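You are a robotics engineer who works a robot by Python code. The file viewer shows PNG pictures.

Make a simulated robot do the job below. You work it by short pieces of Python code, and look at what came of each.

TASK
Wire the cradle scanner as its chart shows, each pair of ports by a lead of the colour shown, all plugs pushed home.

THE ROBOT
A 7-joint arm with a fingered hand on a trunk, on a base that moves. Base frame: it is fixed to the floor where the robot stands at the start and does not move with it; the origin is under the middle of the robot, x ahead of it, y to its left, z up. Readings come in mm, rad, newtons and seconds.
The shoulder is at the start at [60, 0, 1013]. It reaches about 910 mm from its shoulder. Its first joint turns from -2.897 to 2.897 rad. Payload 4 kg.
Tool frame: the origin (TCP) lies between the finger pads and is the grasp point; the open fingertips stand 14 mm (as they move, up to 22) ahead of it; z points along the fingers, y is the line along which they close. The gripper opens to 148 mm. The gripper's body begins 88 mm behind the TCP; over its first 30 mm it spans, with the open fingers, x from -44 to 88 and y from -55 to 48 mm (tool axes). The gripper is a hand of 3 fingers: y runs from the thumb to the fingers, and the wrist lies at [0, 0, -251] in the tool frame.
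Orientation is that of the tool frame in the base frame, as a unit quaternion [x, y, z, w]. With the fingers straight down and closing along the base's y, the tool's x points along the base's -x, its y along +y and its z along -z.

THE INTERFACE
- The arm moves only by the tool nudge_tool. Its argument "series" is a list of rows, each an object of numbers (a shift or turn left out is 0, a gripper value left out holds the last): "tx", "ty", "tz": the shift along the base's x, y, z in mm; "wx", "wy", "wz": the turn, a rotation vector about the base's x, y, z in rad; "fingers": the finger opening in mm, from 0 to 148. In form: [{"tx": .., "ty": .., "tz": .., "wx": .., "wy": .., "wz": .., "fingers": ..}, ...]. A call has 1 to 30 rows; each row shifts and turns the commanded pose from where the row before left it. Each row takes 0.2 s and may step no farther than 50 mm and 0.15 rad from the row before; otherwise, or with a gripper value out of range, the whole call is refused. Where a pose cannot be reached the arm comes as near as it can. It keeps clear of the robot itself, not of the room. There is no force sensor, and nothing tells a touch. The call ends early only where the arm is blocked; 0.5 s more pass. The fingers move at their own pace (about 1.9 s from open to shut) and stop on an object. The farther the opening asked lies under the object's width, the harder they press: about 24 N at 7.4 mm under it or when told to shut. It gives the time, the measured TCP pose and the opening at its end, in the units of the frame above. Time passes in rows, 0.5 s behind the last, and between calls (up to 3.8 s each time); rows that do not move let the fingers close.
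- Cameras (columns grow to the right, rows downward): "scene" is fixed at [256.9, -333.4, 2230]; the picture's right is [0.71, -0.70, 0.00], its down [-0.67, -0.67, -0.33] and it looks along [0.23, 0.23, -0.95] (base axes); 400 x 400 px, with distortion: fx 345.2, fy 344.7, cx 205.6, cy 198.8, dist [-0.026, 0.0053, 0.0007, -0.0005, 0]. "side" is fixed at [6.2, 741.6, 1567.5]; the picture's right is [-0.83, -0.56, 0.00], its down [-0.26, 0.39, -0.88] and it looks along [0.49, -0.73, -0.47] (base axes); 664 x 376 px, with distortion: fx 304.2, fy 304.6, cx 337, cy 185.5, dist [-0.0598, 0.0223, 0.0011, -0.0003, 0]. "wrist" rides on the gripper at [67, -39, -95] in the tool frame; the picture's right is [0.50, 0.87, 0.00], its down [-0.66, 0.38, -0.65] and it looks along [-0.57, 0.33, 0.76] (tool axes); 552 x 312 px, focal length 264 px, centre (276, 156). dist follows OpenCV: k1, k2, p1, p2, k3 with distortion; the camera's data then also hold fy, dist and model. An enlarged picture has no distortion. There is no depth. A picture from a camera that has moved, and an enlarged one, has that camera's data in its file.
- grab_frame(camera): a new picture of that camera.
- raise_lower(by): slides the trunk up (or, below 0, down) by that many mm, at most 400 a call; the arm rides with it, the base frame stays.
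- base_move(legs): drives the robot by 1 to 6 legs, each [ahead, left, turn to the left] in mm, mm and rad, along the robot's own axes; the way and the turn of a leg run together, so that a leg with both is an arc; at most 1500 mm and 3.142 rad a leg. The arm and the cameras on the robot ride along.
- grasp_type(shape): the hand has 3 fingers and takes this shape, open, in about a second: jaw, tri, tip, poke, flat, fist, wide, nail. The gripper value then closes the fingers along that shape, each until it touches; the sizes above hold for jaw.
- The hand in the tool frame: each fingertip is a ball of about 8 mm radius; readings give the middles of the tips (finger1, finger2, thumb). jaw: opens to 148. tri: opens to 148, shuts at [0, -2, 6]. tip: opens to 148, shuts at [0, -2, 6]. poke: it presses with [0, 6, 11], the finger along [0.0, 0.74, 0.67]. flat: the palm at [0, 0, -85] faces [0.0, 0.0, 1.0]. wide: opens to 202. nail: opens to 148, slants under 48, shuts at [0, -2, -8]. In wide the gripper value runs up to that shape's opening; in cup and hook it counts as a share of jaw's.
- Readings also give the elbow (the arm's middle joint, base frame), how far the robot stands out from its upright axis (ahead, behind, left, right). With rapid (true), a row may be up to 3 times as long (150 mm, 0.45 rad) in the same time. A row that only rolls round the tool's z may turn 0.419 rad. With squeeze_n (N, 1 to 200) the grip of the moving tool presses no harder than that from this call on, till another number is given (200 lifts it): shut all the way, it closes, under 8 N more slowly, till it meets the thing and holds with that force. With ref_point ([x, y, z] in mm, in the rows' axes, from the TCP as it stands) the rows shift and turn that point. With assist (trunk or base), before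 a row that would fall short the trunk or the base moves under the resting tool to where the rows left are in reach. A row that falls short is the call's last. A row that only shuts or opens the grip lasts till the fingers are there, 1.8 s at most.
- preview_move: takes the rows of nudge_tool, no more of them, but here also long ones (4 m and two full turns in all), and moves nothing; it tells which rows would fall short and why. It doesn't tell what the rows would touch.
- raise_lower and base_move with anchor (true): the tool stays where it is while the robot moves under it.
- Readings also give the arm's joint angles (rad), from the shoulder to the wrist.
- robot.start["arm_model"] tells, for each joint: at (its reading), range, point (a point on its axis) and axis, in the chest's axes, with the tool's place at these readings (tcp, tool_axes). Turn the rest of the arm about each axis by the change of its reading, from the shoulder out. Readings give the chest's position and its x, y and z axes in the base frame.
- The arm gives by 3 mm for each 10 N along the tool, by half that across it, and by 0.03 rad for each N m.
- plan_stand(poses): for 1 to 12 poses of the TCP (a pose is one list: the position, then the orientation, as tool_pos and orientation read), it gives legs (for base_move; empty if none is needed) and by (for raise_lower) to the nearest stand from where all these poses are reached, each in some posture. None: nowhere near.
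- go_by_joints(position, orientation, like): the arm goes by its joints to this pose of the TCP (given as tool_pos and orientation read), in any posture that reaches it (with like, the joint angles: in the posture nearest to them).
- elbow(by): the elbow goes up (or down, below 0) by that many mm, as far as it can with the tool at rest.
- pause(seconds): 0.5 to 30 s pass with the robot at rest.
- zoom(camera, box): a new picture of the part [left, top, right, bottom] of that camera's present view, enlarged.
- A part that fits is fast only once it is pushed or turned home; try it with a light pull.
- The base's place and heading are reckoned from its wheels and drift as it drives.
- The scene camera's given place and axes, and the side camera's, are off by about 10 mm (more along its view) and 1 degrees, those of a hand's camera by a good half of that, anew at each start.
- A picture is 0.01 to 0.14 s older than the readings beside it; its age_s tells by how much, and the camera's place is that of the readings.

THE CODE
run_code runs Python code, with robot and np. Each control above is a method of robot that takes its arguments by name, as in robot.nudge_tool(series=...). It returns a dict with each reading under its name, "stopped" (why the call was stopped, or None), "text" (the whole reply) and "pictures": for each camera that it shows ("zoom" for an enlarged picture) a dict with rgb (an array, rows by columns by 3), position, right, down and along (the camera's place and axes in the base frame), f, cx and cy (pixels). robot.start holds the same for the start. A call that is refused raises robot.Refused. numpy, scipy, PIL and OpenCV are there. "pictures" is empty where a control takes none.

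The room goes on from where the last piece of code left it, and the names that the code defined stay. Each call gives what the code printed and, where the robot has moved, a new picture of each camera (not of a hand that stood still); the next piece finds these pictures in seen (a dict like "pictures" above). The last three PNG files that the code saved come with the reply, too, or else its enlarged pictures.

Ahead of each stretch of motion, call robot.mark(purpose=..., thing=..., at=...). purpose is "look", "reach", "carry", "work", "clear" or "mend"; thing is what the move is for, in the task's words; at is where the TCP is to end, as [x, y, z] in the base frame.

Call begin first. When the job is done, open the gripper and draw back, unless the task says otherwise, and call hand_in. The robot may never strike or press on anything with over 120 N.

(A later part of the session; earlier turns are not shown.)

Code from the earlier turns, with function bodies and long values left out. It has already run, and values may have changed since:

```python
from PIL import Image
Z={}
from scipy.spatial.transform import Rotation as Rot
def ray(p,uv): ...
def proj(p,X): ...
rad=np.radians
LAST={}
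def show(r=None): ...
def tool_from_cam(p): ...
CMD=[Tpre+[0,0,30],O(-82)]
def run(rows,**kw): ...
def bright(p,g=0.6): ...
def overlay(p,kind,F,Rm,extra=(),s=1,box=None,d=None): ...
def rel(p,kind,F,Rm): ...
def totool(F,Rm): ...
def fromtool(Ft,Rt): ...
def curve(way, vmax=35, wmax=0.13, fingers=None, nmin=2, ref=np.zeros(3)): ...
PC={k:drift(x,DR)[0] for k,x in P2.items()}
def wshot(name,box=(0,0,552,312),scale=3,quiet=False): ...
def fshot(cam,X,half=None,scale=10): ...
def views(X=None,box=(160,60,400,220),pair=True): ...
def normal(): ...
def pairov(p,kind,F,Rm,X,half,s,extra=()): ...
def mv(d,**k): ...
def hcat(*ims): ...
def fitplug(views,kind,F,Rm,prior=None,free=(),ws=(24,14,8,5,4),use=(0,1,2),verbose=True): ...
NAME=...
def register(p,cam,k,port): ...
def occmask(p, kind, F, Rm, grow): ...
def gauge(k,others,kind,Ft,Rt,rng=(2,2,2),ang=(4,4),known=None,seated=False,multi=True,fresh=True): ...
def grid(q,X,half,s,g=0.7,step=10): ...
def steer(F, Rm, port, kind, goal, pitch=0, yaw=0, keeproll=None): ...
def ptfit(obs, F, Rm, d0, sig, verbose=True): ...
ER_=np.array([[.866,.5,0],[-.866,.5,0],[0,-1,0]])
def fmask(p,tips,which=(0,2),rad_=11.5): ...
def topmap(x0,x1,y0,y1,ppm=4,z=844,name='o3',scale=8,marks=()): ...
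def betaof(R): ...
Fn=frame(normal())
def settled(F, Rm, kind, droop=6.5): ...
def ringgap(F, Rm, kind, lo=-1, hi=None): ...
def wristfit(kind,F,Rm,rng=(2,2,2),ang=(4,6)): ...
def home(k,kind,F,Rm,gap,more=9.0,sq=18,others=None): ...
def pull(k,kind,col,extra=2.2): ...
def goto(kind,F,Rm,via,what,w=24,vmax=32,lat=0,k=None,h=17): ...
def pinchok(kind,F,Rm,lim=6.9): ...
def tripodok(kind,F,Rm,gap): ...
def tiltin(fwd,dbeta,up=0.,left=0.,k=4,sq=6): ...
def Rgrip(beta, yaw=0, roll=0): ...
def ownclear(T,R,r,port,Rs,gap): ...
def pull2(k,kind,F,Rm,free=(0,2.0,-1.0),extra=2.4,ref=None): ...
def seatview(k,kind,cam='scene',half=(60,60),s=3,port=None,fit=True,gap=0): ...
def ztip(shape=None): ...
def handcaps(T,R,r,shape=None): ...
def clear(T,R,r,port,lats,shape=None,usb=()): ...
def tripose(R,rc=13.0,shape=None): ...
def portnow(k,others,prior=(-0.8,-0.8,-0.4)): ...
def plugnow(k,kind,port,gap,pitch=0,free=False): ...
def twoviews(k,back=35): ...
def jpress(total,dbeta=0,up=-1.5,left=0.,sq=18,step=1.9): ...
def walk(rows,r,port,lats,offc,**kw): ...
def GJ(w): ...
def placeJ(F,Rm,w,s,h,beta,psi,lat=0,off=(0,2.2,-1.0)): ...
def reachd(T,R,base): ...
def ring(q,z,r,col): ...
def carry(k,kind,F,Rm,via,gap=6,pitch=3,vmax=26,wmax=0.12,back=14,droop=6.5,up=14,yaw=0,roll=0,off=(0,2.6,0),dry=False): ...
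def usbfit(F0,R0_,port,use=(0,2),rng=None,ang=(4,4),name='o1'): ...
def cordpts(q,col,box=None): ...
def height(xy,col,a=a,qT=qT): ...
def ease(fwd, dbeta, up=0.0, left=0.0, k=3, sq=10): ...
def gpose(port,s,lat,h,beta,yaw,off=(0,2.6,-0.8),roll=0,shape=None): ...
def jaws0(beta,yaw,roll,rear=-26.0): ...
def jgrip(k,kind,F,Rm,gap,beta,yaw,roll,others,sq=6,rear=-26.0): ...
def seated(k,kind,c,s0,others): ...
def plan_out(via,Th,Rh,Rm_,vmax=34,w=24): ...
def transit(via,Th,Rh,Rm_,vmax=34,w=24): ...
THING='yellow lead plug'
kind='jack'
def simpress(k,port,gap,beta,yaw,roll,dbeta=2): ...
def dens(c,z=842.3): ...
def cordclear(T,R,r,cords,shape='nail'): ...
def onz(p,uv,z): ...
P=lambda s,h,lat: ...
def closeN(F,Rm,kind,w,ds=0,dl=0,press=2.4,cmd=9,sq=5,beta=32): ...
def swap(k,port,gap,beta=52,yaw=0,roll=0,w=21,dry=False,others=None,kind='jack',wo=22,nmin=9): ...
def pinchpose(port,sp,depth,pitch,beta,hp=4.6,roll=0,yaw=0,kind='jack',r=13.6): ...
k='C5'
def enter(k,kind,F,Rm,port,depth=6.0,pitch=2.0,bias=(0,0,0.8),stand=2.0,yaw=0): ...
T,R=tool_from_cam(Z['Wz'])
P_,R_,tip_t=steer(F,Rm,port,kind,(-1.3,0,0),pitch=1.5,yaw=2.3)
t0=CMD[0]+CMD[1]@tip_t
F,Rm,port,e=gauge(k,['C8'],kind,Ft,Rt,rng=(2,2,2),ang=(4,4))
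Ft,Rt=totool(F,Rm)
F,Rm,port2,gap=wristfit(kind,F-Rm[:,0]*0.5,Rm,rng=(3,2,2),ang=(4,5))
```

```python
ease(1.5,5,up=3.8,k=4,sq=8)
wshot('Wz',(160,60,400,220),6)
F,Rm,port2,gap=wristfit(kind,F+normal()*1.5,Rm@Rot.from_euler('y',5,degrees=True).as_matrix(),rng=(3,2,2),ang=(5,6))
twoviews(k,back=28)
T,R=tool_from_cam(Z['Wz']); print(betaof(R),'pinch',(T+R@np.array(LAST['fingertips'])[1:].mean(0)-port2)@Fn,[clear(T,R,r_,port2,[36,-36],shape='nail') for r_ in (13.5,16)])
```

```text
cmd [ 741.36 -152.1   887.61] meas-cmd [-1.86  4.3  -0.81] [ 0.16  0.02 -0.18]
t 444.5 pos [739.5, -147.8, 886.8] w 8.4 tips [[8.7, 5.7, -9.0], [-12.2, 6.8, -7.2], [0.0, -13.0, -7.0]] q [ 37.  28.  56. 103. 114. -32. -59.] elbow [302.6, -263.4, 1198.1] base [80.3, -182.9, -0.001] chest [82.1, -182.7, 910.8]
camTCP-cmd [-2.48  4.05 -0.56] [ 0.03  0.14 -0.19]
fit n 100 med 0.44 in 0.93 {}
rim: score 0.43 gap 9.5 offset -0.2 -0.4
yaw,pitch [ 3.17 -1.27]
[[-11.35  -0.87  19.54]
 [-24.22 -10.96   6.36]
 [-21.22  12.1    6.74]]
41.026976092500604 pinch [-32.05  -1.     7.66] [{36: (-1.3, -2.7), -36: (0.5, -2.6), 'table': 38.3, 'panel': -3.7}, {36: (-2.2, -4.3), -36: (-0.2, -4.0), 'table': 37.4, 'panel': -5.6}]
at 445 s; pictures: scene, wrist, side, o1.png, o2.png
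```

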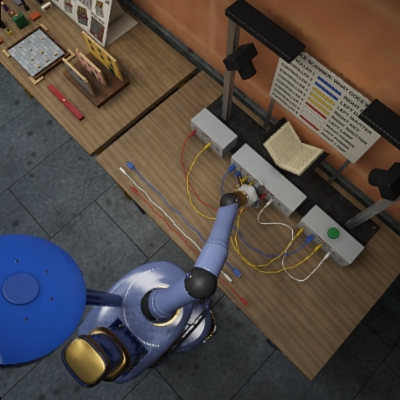

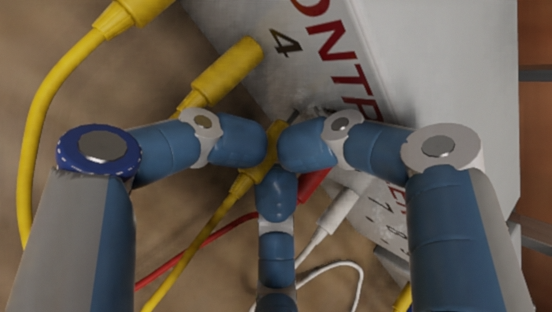

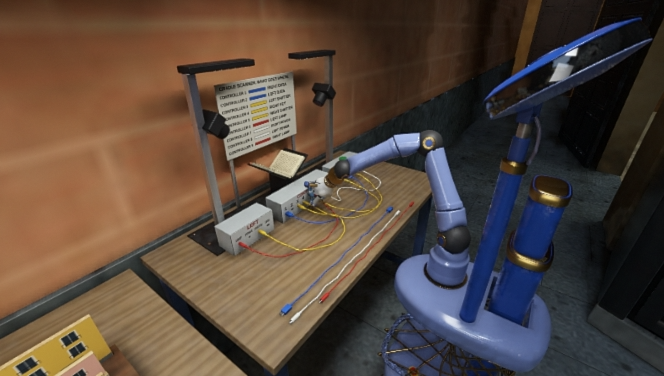

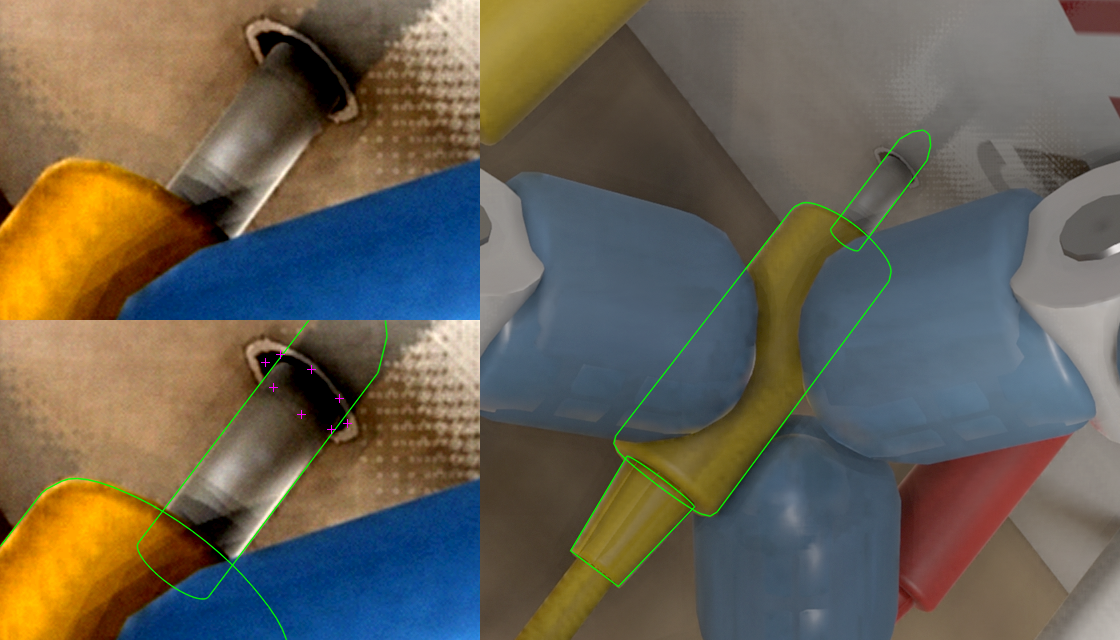

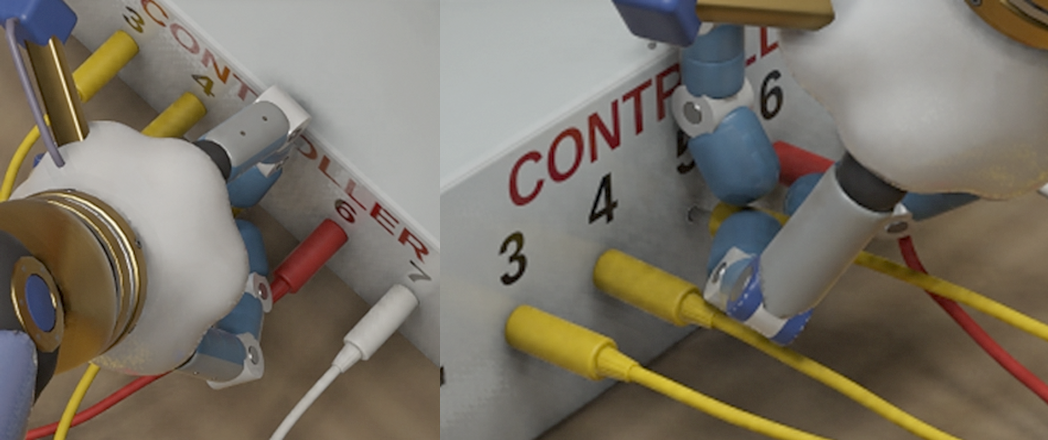

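```python
ease(1.7,1.5,up=1.0,left=-0.3,k=2,sq=8)
wshot('Wz',(160,60,400,220),6)
F,Rm,port2,gap=wristfit(kind,F+normal()*1.0,Rm@Rot.from_euler('y',1.5,degrees=True).as_matrix(),rng=(2,2,2),ang=(4,4))
twoviews(k,back=28)
T,R=tool_from_cam(Z['Wz']); print(betaof(R),'pinch',(T+R@np.array(LAST['fingertips'])[1:].mean(0)-port2)@Fn,[clear(T,R,r_,port2,[36,-36],shape='nail') for r_ in (13.5,16)])
simpress(k,port2,gap,44,0,0,dbeta=4)
```

```text
cmd [ 742.96 -152.42  888.87] meas-cmd [-3.06  5.32 -0.97] [-0.03 -0.05 -0.11]
t 445.3 pos [739.9, -147.1, 887.9] w 8.1 tips [[8.7, 5.7, -9.0], [-12.7, 7.7, -8.3], [0.0, -13.0, -7.0]] q [ 36.  27.  54. 105. 111. -30. -56.] elbow [298.0, -263.1, 1199.0] base [80.2, -182.9, -0.001] chest [81.7, -182.7, 910.8]
camTCP-cmd [-2.88  4.3  -0.84] [-0.13 -0.02 -0.26]
fit n 100 med 0.37 in 0.85 {}
rim: score 0.40 gap 9.1 offset 0.4 0.4
yaw,pitch [ 2.75 -3.03]
[[-11.89  -0.61  20.42]
 [-24.77 -11.8    7.33]
 [-21.05  12.23   6.98]]
42.69805860703009 pinch [-31.56  -1.7    8.44] [{36: (-2.0, -2.9), -36: (-0.1, -2.7), 'table': 38.5, 'panel': -3.6}, {36: (-2.7, -4.5), -36: (-0.9, -4.2), 'table': 37.7, 'panel': -5.4}]
5 10 [[55.0, 18.0, 72.0, 109.0, 132.0, -33.0, -76.0], [43.0, 21.0, 58.0, 111.0, 116.0, -25.0, -61.0]] max step 5.7
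    44 0 0 q6 [-25. -25. -25. -25. -25. -25. -24. -22. -21. -20.] steps [0. 1. 1. 1. 1. 1. 2. 4. 5. 3.] [ 34.  23.  47. 110.  98. -20. -43.]
at 445 s; pictures: scene, wrist, side, o1.png, o2.png
```

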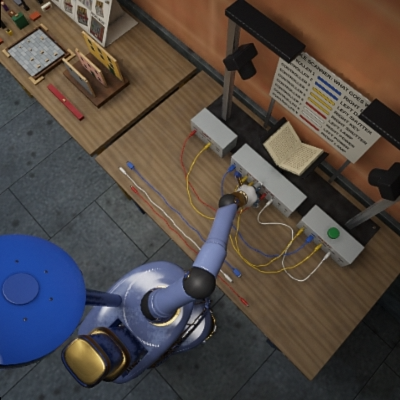

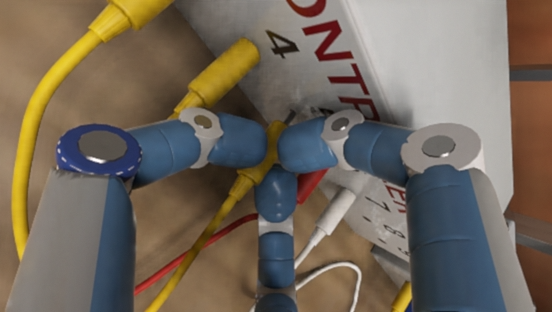

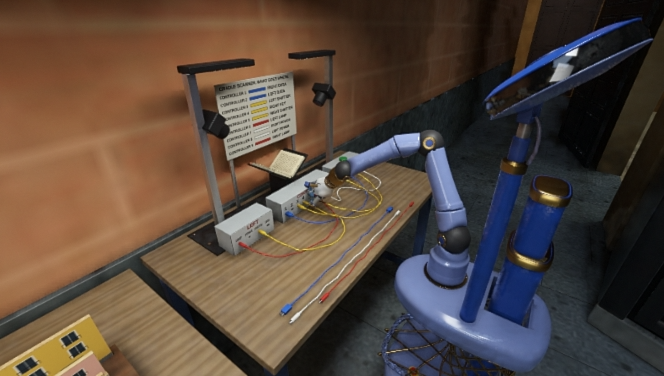

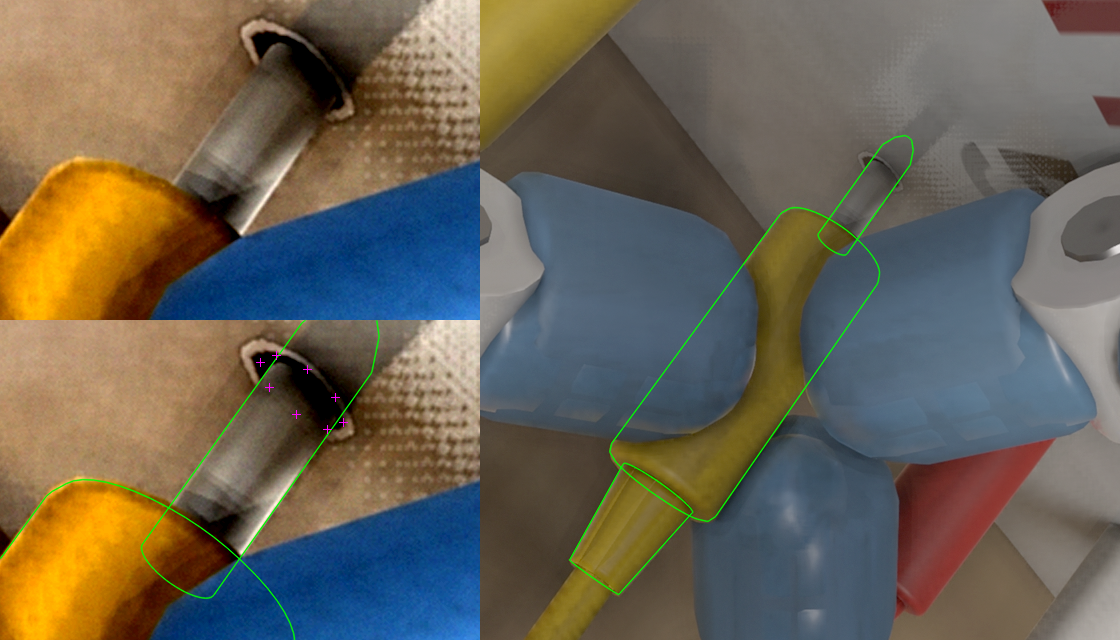

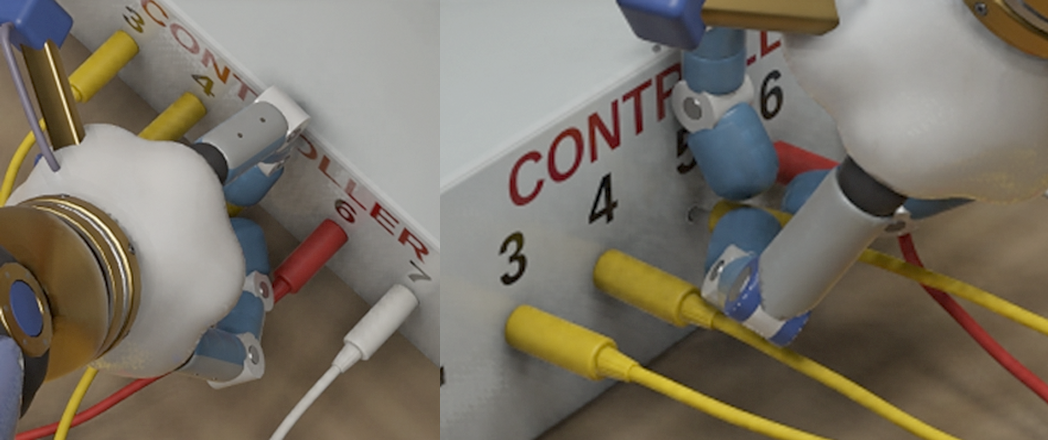

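```python
beta,yaw,roll=44,0,0; others=['C8']
F,Rm,port=swap(k,PC[k]+np.array([-1.3,0,0]),gap,beta=beta,yaw=yaw,roll=roll,others=others,kind=kind,wo=15,w=19)
```

```text
5 10 [[55.0, 18.0, 72.0, 108.0, 131.0, -33.0, -75.0], [43.0, 21.0, 58.0, 111.0, 116.0, -25.0, -60.0]] max step 5.6
cmd [ 688.34 -148.22  939.01] meas-cmd [ 0.96  4.62 -0.61] [-0.27 -0.09  0.17]
cmd [ 713.18 -148.62  905.07] meas-cmd [-0.78  3.32 -0.67] [-0.15  0.1  -0.05]
t 450.7 pos [712.4, -145.3, 904.4] w 22.0 tips [[14.9, 9.7, 6.5], [-15.0, 7.8, 6.3], [-0.3, -20.6, 6.3]] q [ 43.  21.  58. 111. 115. -25. -60.] elbow [265.1, -257.7, 1218.5] base [80.3, -182.9, -0.001] chest [82.4, -182.7, 910.8]
camTCP-cmd [-1.3   3.81 -0.62] [-0.19  0.23  0.05]
   C8 q 1.0 grow 0.05 on z [-1.8  -2.03  0.  ] 
shift [-2.12 -1.33  0.43]
fit n 110 med 0.46 in 0.86 {}
face [-10.47  -0.17  -2.44] yaw,pitch [1.43 7.8 ]
[[-16.84   2.33  36.47]
 [-39.   -10.55  20.96]
 [-39.43  21.4   19.89]]
at 451 s; pictures: scene, wrist, side, o1.png, o2.png
```

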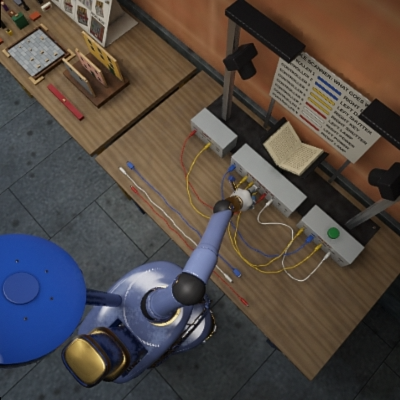

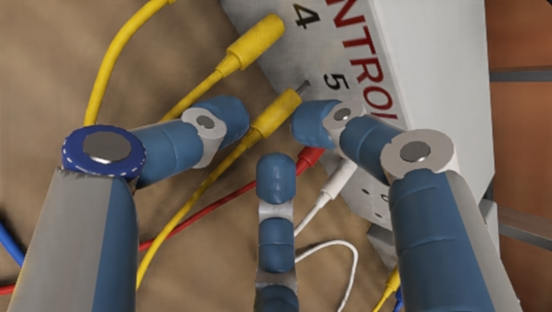

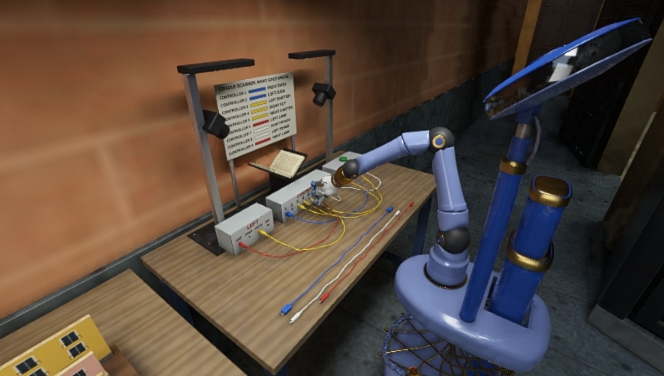

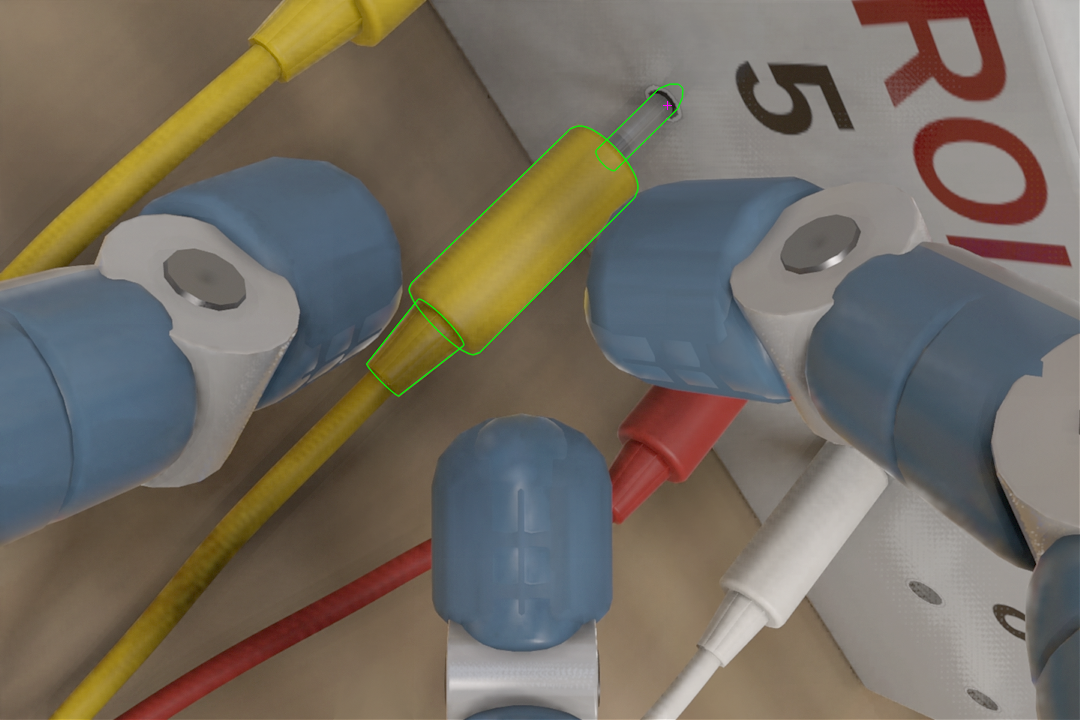

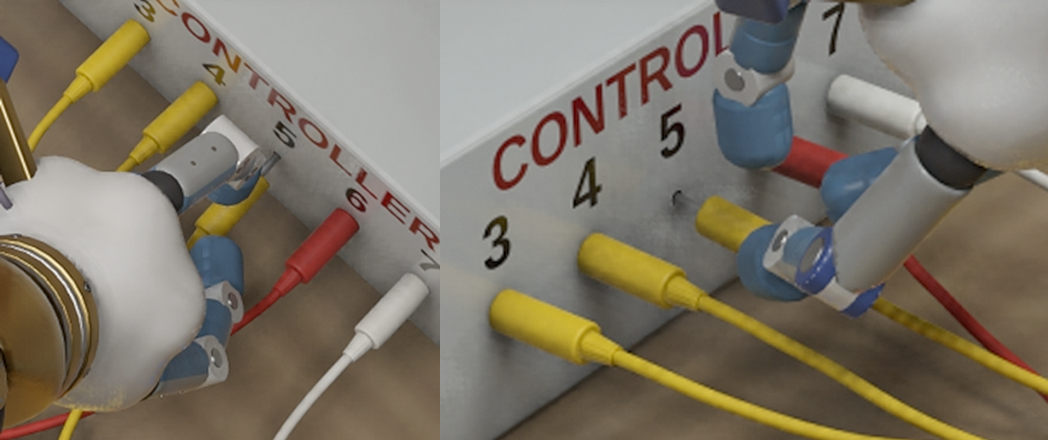

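```python
Ft,Rt=totool(F,Rm)
views(X=PC[k]-normal()*20,pair=False); p=Z['Wz']; m=fmask(p,LAST['fingertips'])
F1,R1=plugnow(k,kind,port,10.3,pitch=8)
g_,pt=ringgap(F1,R1,kind); print('ring',g_,pt-PC[k])
hD=register(Z['hD'],'side',k,pt); hS=register(Z['hS'],'scene',k,pt)
vs=[(p,m,1)]+[(q_,occmask(q_,kind,F1,R1,0.5),0.5) for q_ in(hD,hS)]
F2,R2=fitplug(vs,kind,F1,R1,prior=lambda F_,R_: ((F_+R_[:,0]*g_-pt)@Fn)[1:]*1.0,ws=(10,7,5,4),use=(0,2))
print('face',(F2-pt)@Fn,'yaw,pitch',np.degrees(R2[:,0]@Fn)[1:],'grip pt',(F2-R2[:,0]*24-pt)@Fn); print(rel(p,kind,F2,R2))
Image.fromarray(hcat(*[pairov(q_,kind,F2,R2,F2-normal()*10,hf,s_,[[pt]]) for q_,hf,s_ in((hD,(70,45),4),(hS,(60,60),3))])).save('o2.png')
```

```text
camTCP-cmd [-1.3   3.81 -0.62] [-0.19  0.23  0.05]
fit n 111 med 0.47 in 0.85 {}
face [-10.47  -0.12  -2.33] yaw,pitch [1.78 8.42]
[[-16.43   2.41  36.55]
 [-38.84 -10.35  21.29]
 [-39.09  21.61  20.19]]
rim: score 0.55 gap 10.6 offset 0.0 0.4
ring 10.599999999999998 [-2.11 -1.11  0.06]
fit n 165 med 0.44 in 0.88 {}
face [-10.38  -0.3   -1.92] yaw,pitch [ 2.81 10.06] grip pt [-33.98  -1.48  -6.14]
[[-15.42   2.79  36.98]
 [-38.49  -9.61  22.43]
 [-38.19  22.35  21.23]]
at 451 s; pictures: o1.png, o2.png
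```

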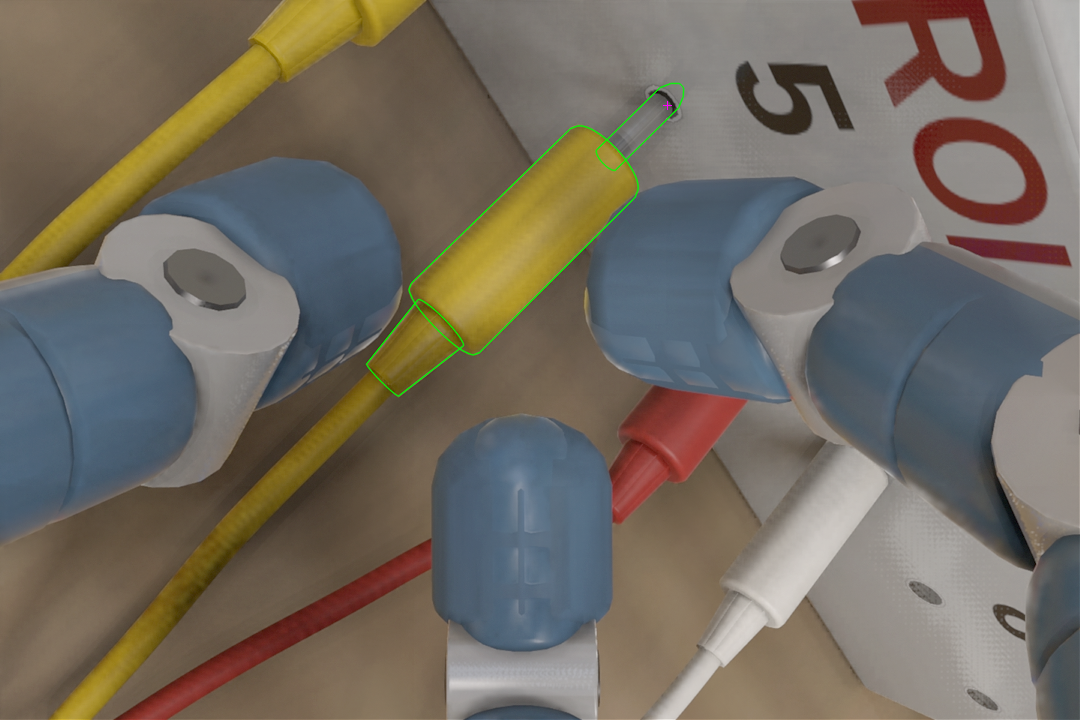

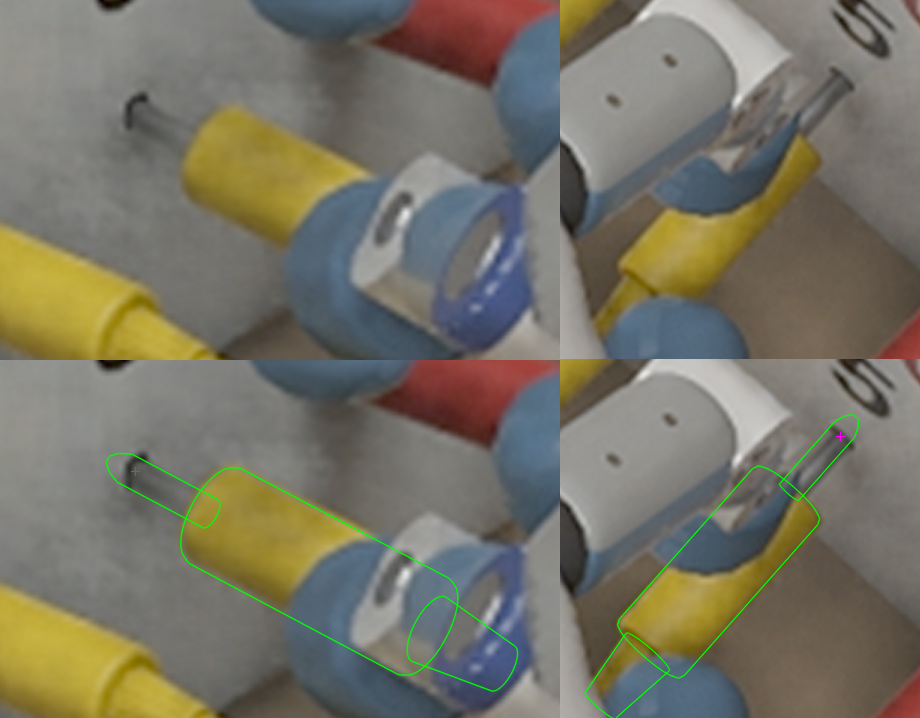

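```python
def jgrip(k,kind,F,Rm,gap,beta,yaw,roll,others,sq=6,rear=-26.0,dz=-0.6,ladj=-0.7,fwd=1.3,dry=False):
    T,R=tool_from_cam(Z['Wz']); off=T-CMD[0]; s0=jaws0(beta,yaw,roll,rear); pt=F+Rm[:,0]*gap
    x=(F+Rm[:,0]*s0-pt)@Fn; upv=np.array([0,np.sin(rad(roll)),np.cos(rad(roll))]); a=x+np.array([-4,0,0])+upv*8; b=x+upv*dz
    way=[gpose(pt,*a,beta,yaw,off,roll),gpose(pt,*b,beta,yaw,off,roll)]
    d=Fn@np.array([fwd,-x[1],-x[2]-dz+ladj])
    rows=curve(way,vmax=9,wmax=0.1)+[dict(fingers=0)]+[dict(zip(('tx','ty','tz'),map(float,d*f))) for f in(0.5,0.5)]
    if dry: return rows,off
    robot.mark(purpose='work',thing=THING+': press it home in '+NAME[k],at=(way[-1][0]+d+normal()*(gap+3)).tolist())
    t=robot.preview_move(series=rows)['text']
    if 'every row' not in t: print(t); raise RuntimeError('reach')
    run(rows,squeeze_n=sq); show(); p=wshot('Wz',(160,60,400,220),6); T,R=tool_from_cam(p); c=tripose(Rgrip(beta,yaw,roll))[0]
    out=wristfit(kind,T+R@c-normal()*s0,Fn.copy(),rng=(3,2,2),ang=(5,6)); twoviews(k,back=28); return out
rows,off=jgrip(k,kind,F2,R2,10.5,beta,yaw,roll,others,rear=-26.8,dz=0.3,dry=True)
walk(rows,17.4,pt,[36,-36],off,shape='jaw')
F,Rm,port,gap=jgrip(k,kind,F2,R2,10.5,beta,yaw,roll,others,rear=-26.8,dz=0.3,ladj=-0.3)
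```

```text
{36: (13.8, 9.3), -36: (15.3, 10.7), 'table': 43.1, 'panel': 21.8}
{36: (10.4, 5.6), -36: (9.6, 4.9), 'table': 37.5, 'panel': 18.1}
{36: (8.0, 1.4), -36: (5.6, -0.5), 'table': 31.8, 'panel': 14.6}
{36: (6.0, -2.2), -36: (3.7, -4.7), 'table': 25.9, 'panel': 11.4}
{36: (5.5, -4.3), -36: (3.3, -6.7), 'table': 22.8, 'panel': 9.9}
{36: (5.5, -4.3), -36: (3.3, -6.7), 'table': 22.8, 'panel': 9.9}
{36: (4.1, -3.4), -36: (3.0, -4.4), 'table': 25.3, 'panel': 9.2}
{36: (2.8, -2.8), -36: (3.2, -2.5), 'table': 27.9, 'panel': 8.6}
cmd [ 728.3  -150.97  887.57] meas-cmd [ 0.8   4.97 -1.37] [-0.15  0.1  -0.05]
t 453.4 pos [729.1, -146.0, 886.2] w 0.0 tips [[6.1, 4.2, 6.4], [-7.2, 4.4, 6.0], [-0.5, -6.8, 6.2]] q [ 38.  25.  54. 109. 109. -25. -56.] elbow [283.4, -258.8, 1209.7] base [80.3, -182.9, -0.001] chest [82.4, -182.7, 910.7]
camTCP-cmd [-1.6   4.03 -0.61] [-0.09  0.17 -0.09]
fit n 66 med 1.02 in 0.65 {}
rim: score 0.48 gap 14.0 offset -0.4 0.0
yaw,pitch [ 0.09 -4.06]
[[-14.32   2.48  10.06]
 [-22.3   -4.33   1.86]
 [-21.97   8.72   1.86]]
at 453 s; pictures: scene, wrist, side, o1.png, o2.png
```

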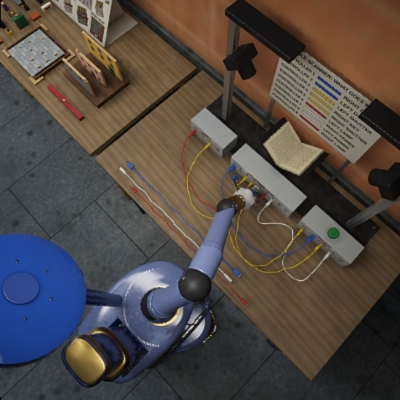

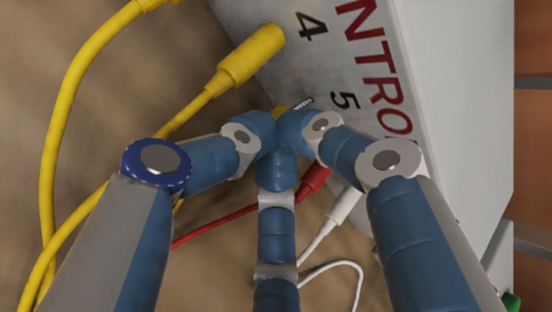

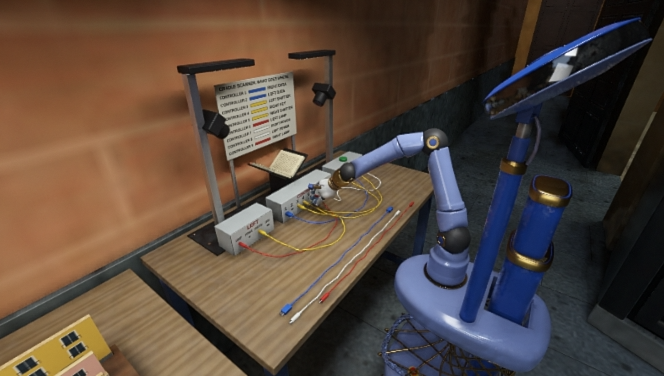

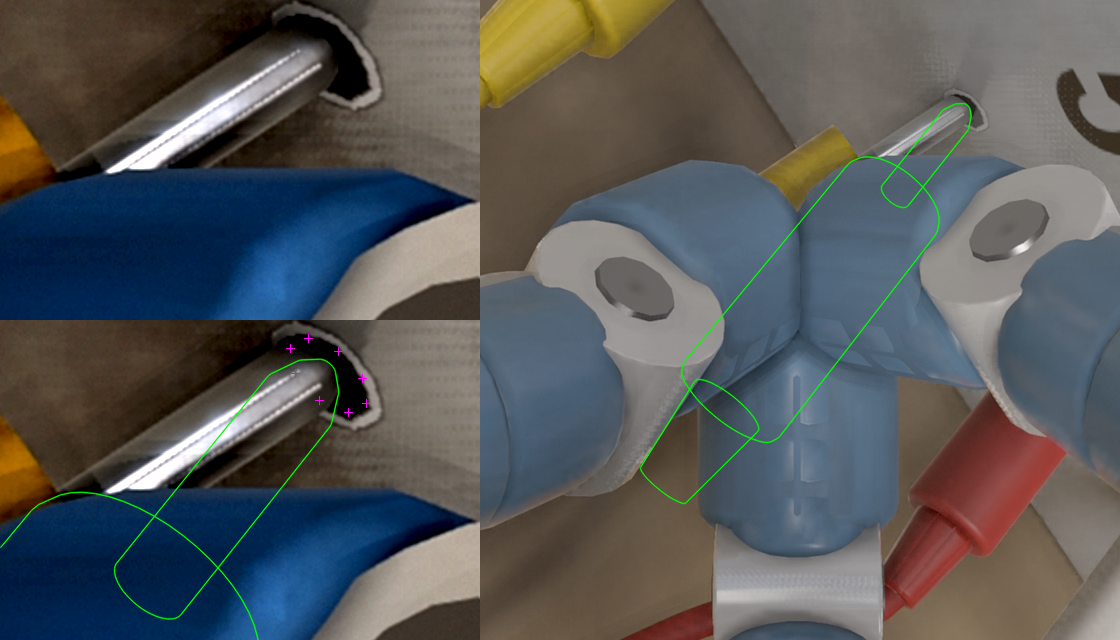

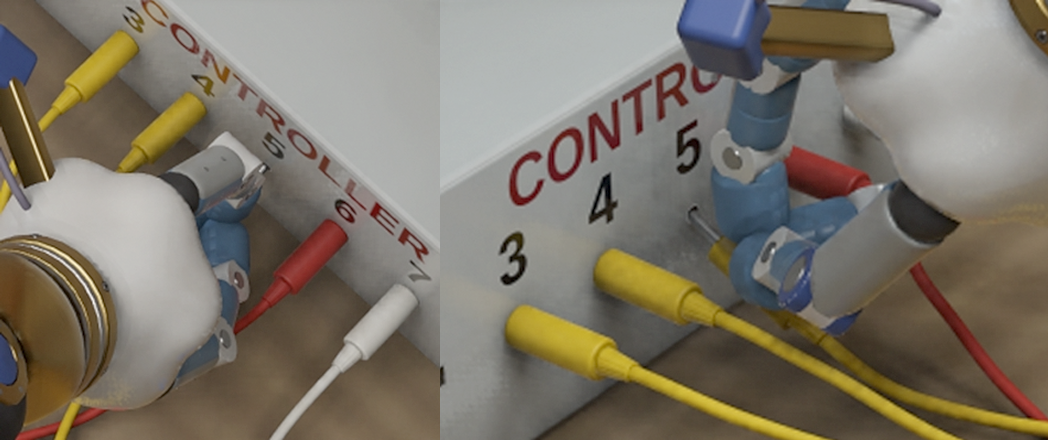

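```python
a=register(fshot('side',PC[k]+[-70,0,-20],half=(33,19),scale=18),'side',k,PC[k]); Image.fromarray(bright(a,0.7)['rgb']).save('o1.png')
p=wshot('Wf',(0,0,552,312),3); Image.fromarray(bright(p,0.8)['rgb']).resize((1380,780)).save('o2.png')
q=topmap(520,790,-300,0,ppm=3.3)
```

```text
camTCP-cmd [-1.6   4.03 -0.61] [-0.09  0.17 -0.09]
at 453 s; pictures: o1.png, o2.png, o3.png
```

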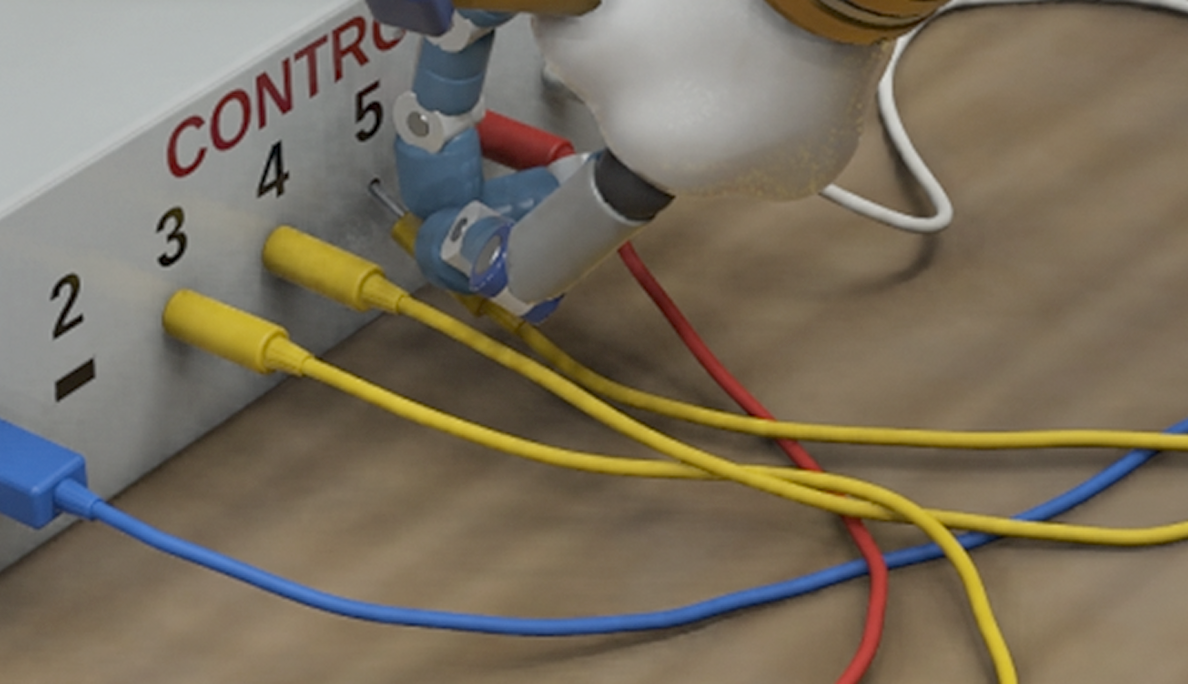

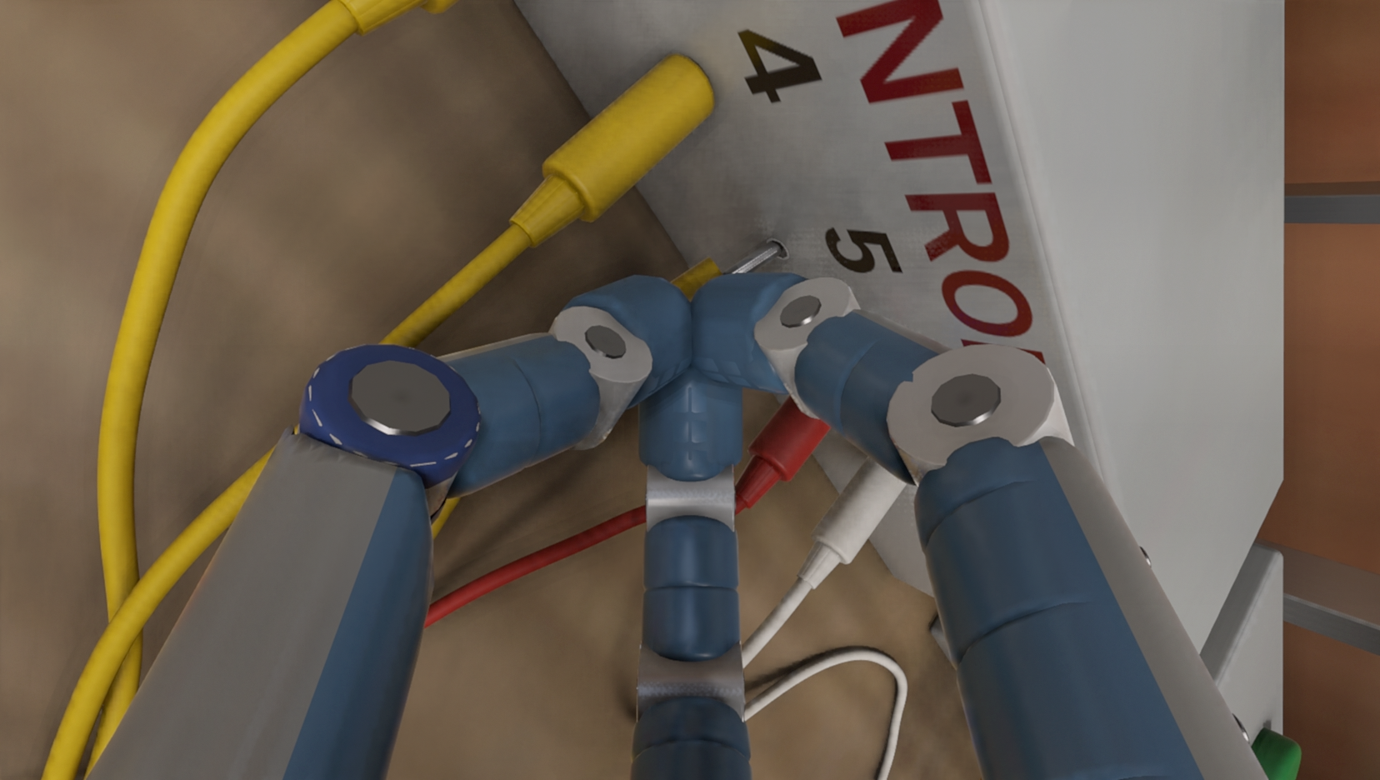

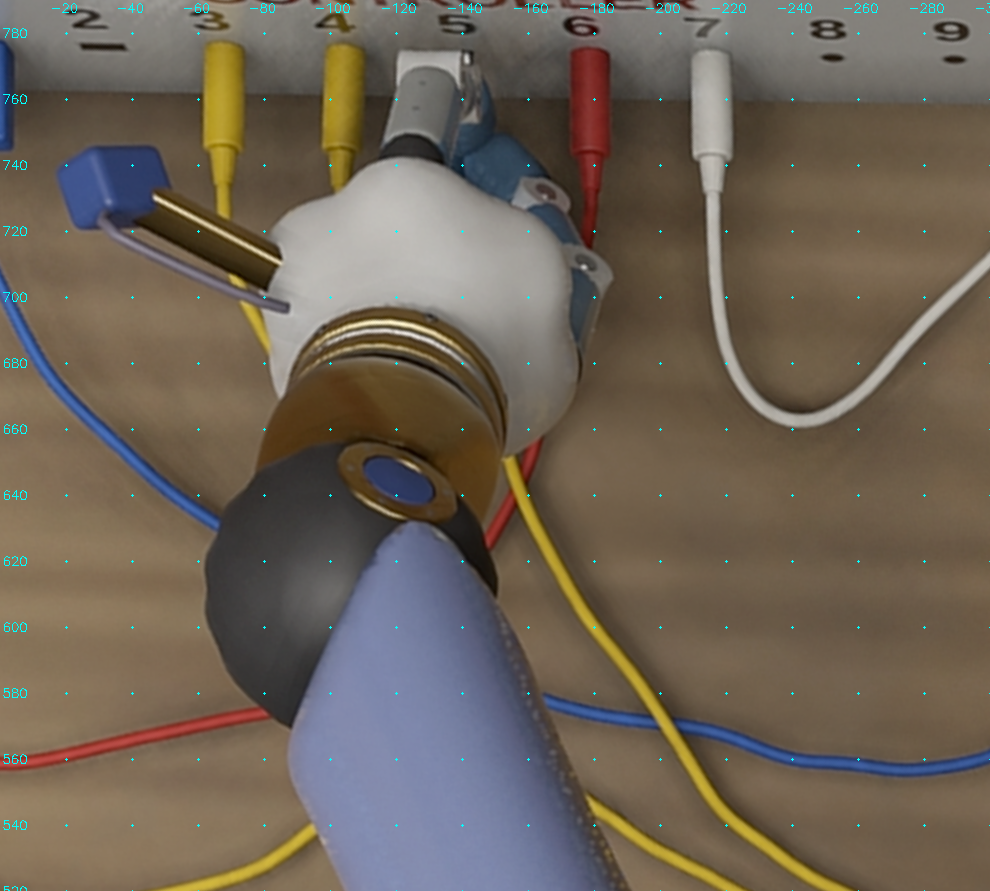

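```python
pt=PC[k]+np.array([-2.1,-1.1,0.1]); p=Z['Wz']; m=fmask(p,LAST['fingertips'])
pt=portnow(k,['C8'],prior=(-2.1,-1.1,0.1))
a=register(fshot('side',PC[k]+[-40,0,-15],half=(16,11),scale=20),'side',k,PC[k])
ia,ba=grid(a,PC[k]+[-35,0,-18],(150,110),4,step=20); Image.fromarray(ia).save('o1.png')
iw,bw=grid(p,pt+[-12,0,-6],(160,110),3.5,step=20); Image.fromarray(iw).save('o2.png')
print(proj(a,PC[k]),proj(p,pt))
```

```text
C8 q 0.5 grow -0.25 on z [-5.    5.15  0.  ] DROP
shift [-2.1 -1.1  0.1]
[175.1  126.25] [915.49 233.07]
at 453 s; pictures: o1.png, o2.png
```

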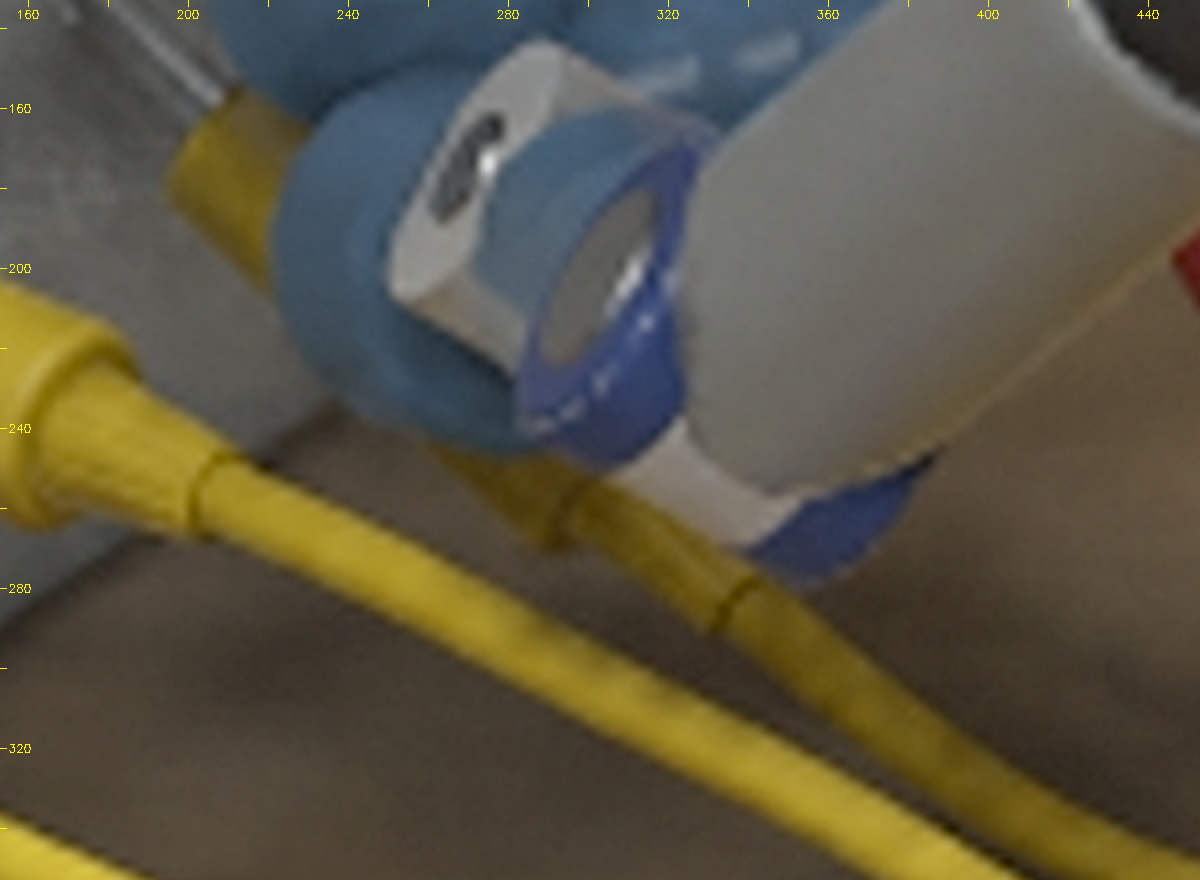

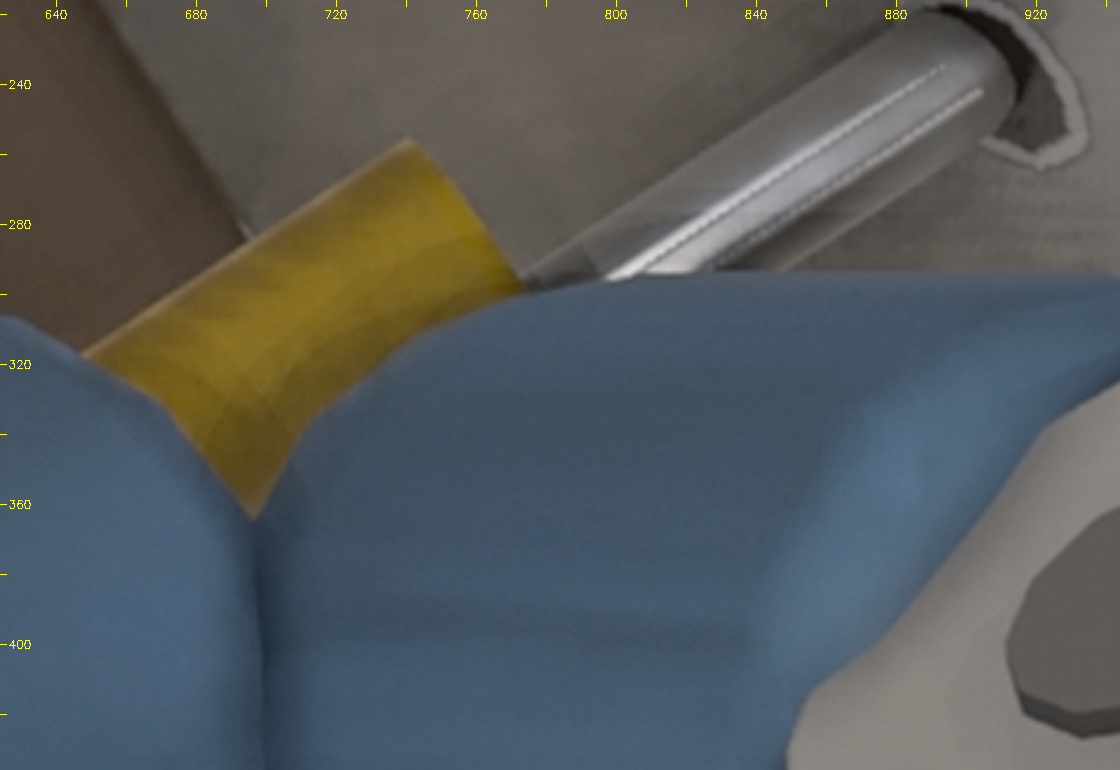

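```python
o,d=ray(p,(909,240)); pt=o+d*((pt-o)@d); print(pt-PC[k])
a=register(a,'side',k,pt) if False else register(fshot('side',PC[k]+[-40,0,-15],half=(16,11),scale=20),'side',k,pt)
Rs=Fn@Rot.from_euler('y',-30,degrees=True).as_matrix(); Fs=pt-Rs[:,0]*13
obs=[(a,np.array([338,284.]),lambda d:(-40,0,0),1.),(a,np.array([207,166.]),lambda d:(0,0,0),1.),(p,np.array([905,236.]),lambda d:(13.2,0,0),2.),(p,np.array([772,318.]),lambda d:(0,0,0),1.5)]
F1,R1,_=ptfit(obs,Fs,Rs,{}, {})
print('face',(F1-pt)@Fn,'yaw,pitch',np.degrees(np.arcsin(R1[:,0]@Fn))[1:],'tip',(F1+R1[:,0]*14-pt)@Fn)
F2,R2=fitplug([(p,m,1),(a,occmask(a,kind,F1,R1,0.5),0.7)],kind,F1,R1,prior=lambda F_,R_:(F_-F1)*0.5,ws=(8,6,5,4),use=(0,1,2))
print('face',(F2-pt)@Fn,'yaw,pitch',np.degrees(np.arcsin(R2[:,0]@Fn))[1:],'tip',(F2+R2[:,0]*14-pt)@Fn,'grip',(F2-R2[:,0]*25-pt)@Fn)
Image.fromarray(hcat(pairov(a,kind,F2,R2,F2-R2[:,0]*15,(120,100),2,[[pt]]),overlay(p,kind,F2,R2,extra=[[pt]],box=(300,100,1100,900),s=1))).save('o1.png')
```

```text
[-2.77 -1.29 -0.24]
[[-0.1, 0.2], [1.5, -0.0], [0.1, -0.2], [0.0, 0.0]]
face [-12.13   1.63  -5.24] yaw,pitch [-3.76 24.04] tip [0.63 0.71 0.46]
fit n 132 med 0.37 in 0.81 {}
face [-11.72   1.51  -5.08] yaw,pitch [-2.93 23.3 ] tip [1.12 0.8  0.46] grip [-34.64   2.79 -14.97]
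at 453 s; pictures: o1.png
```

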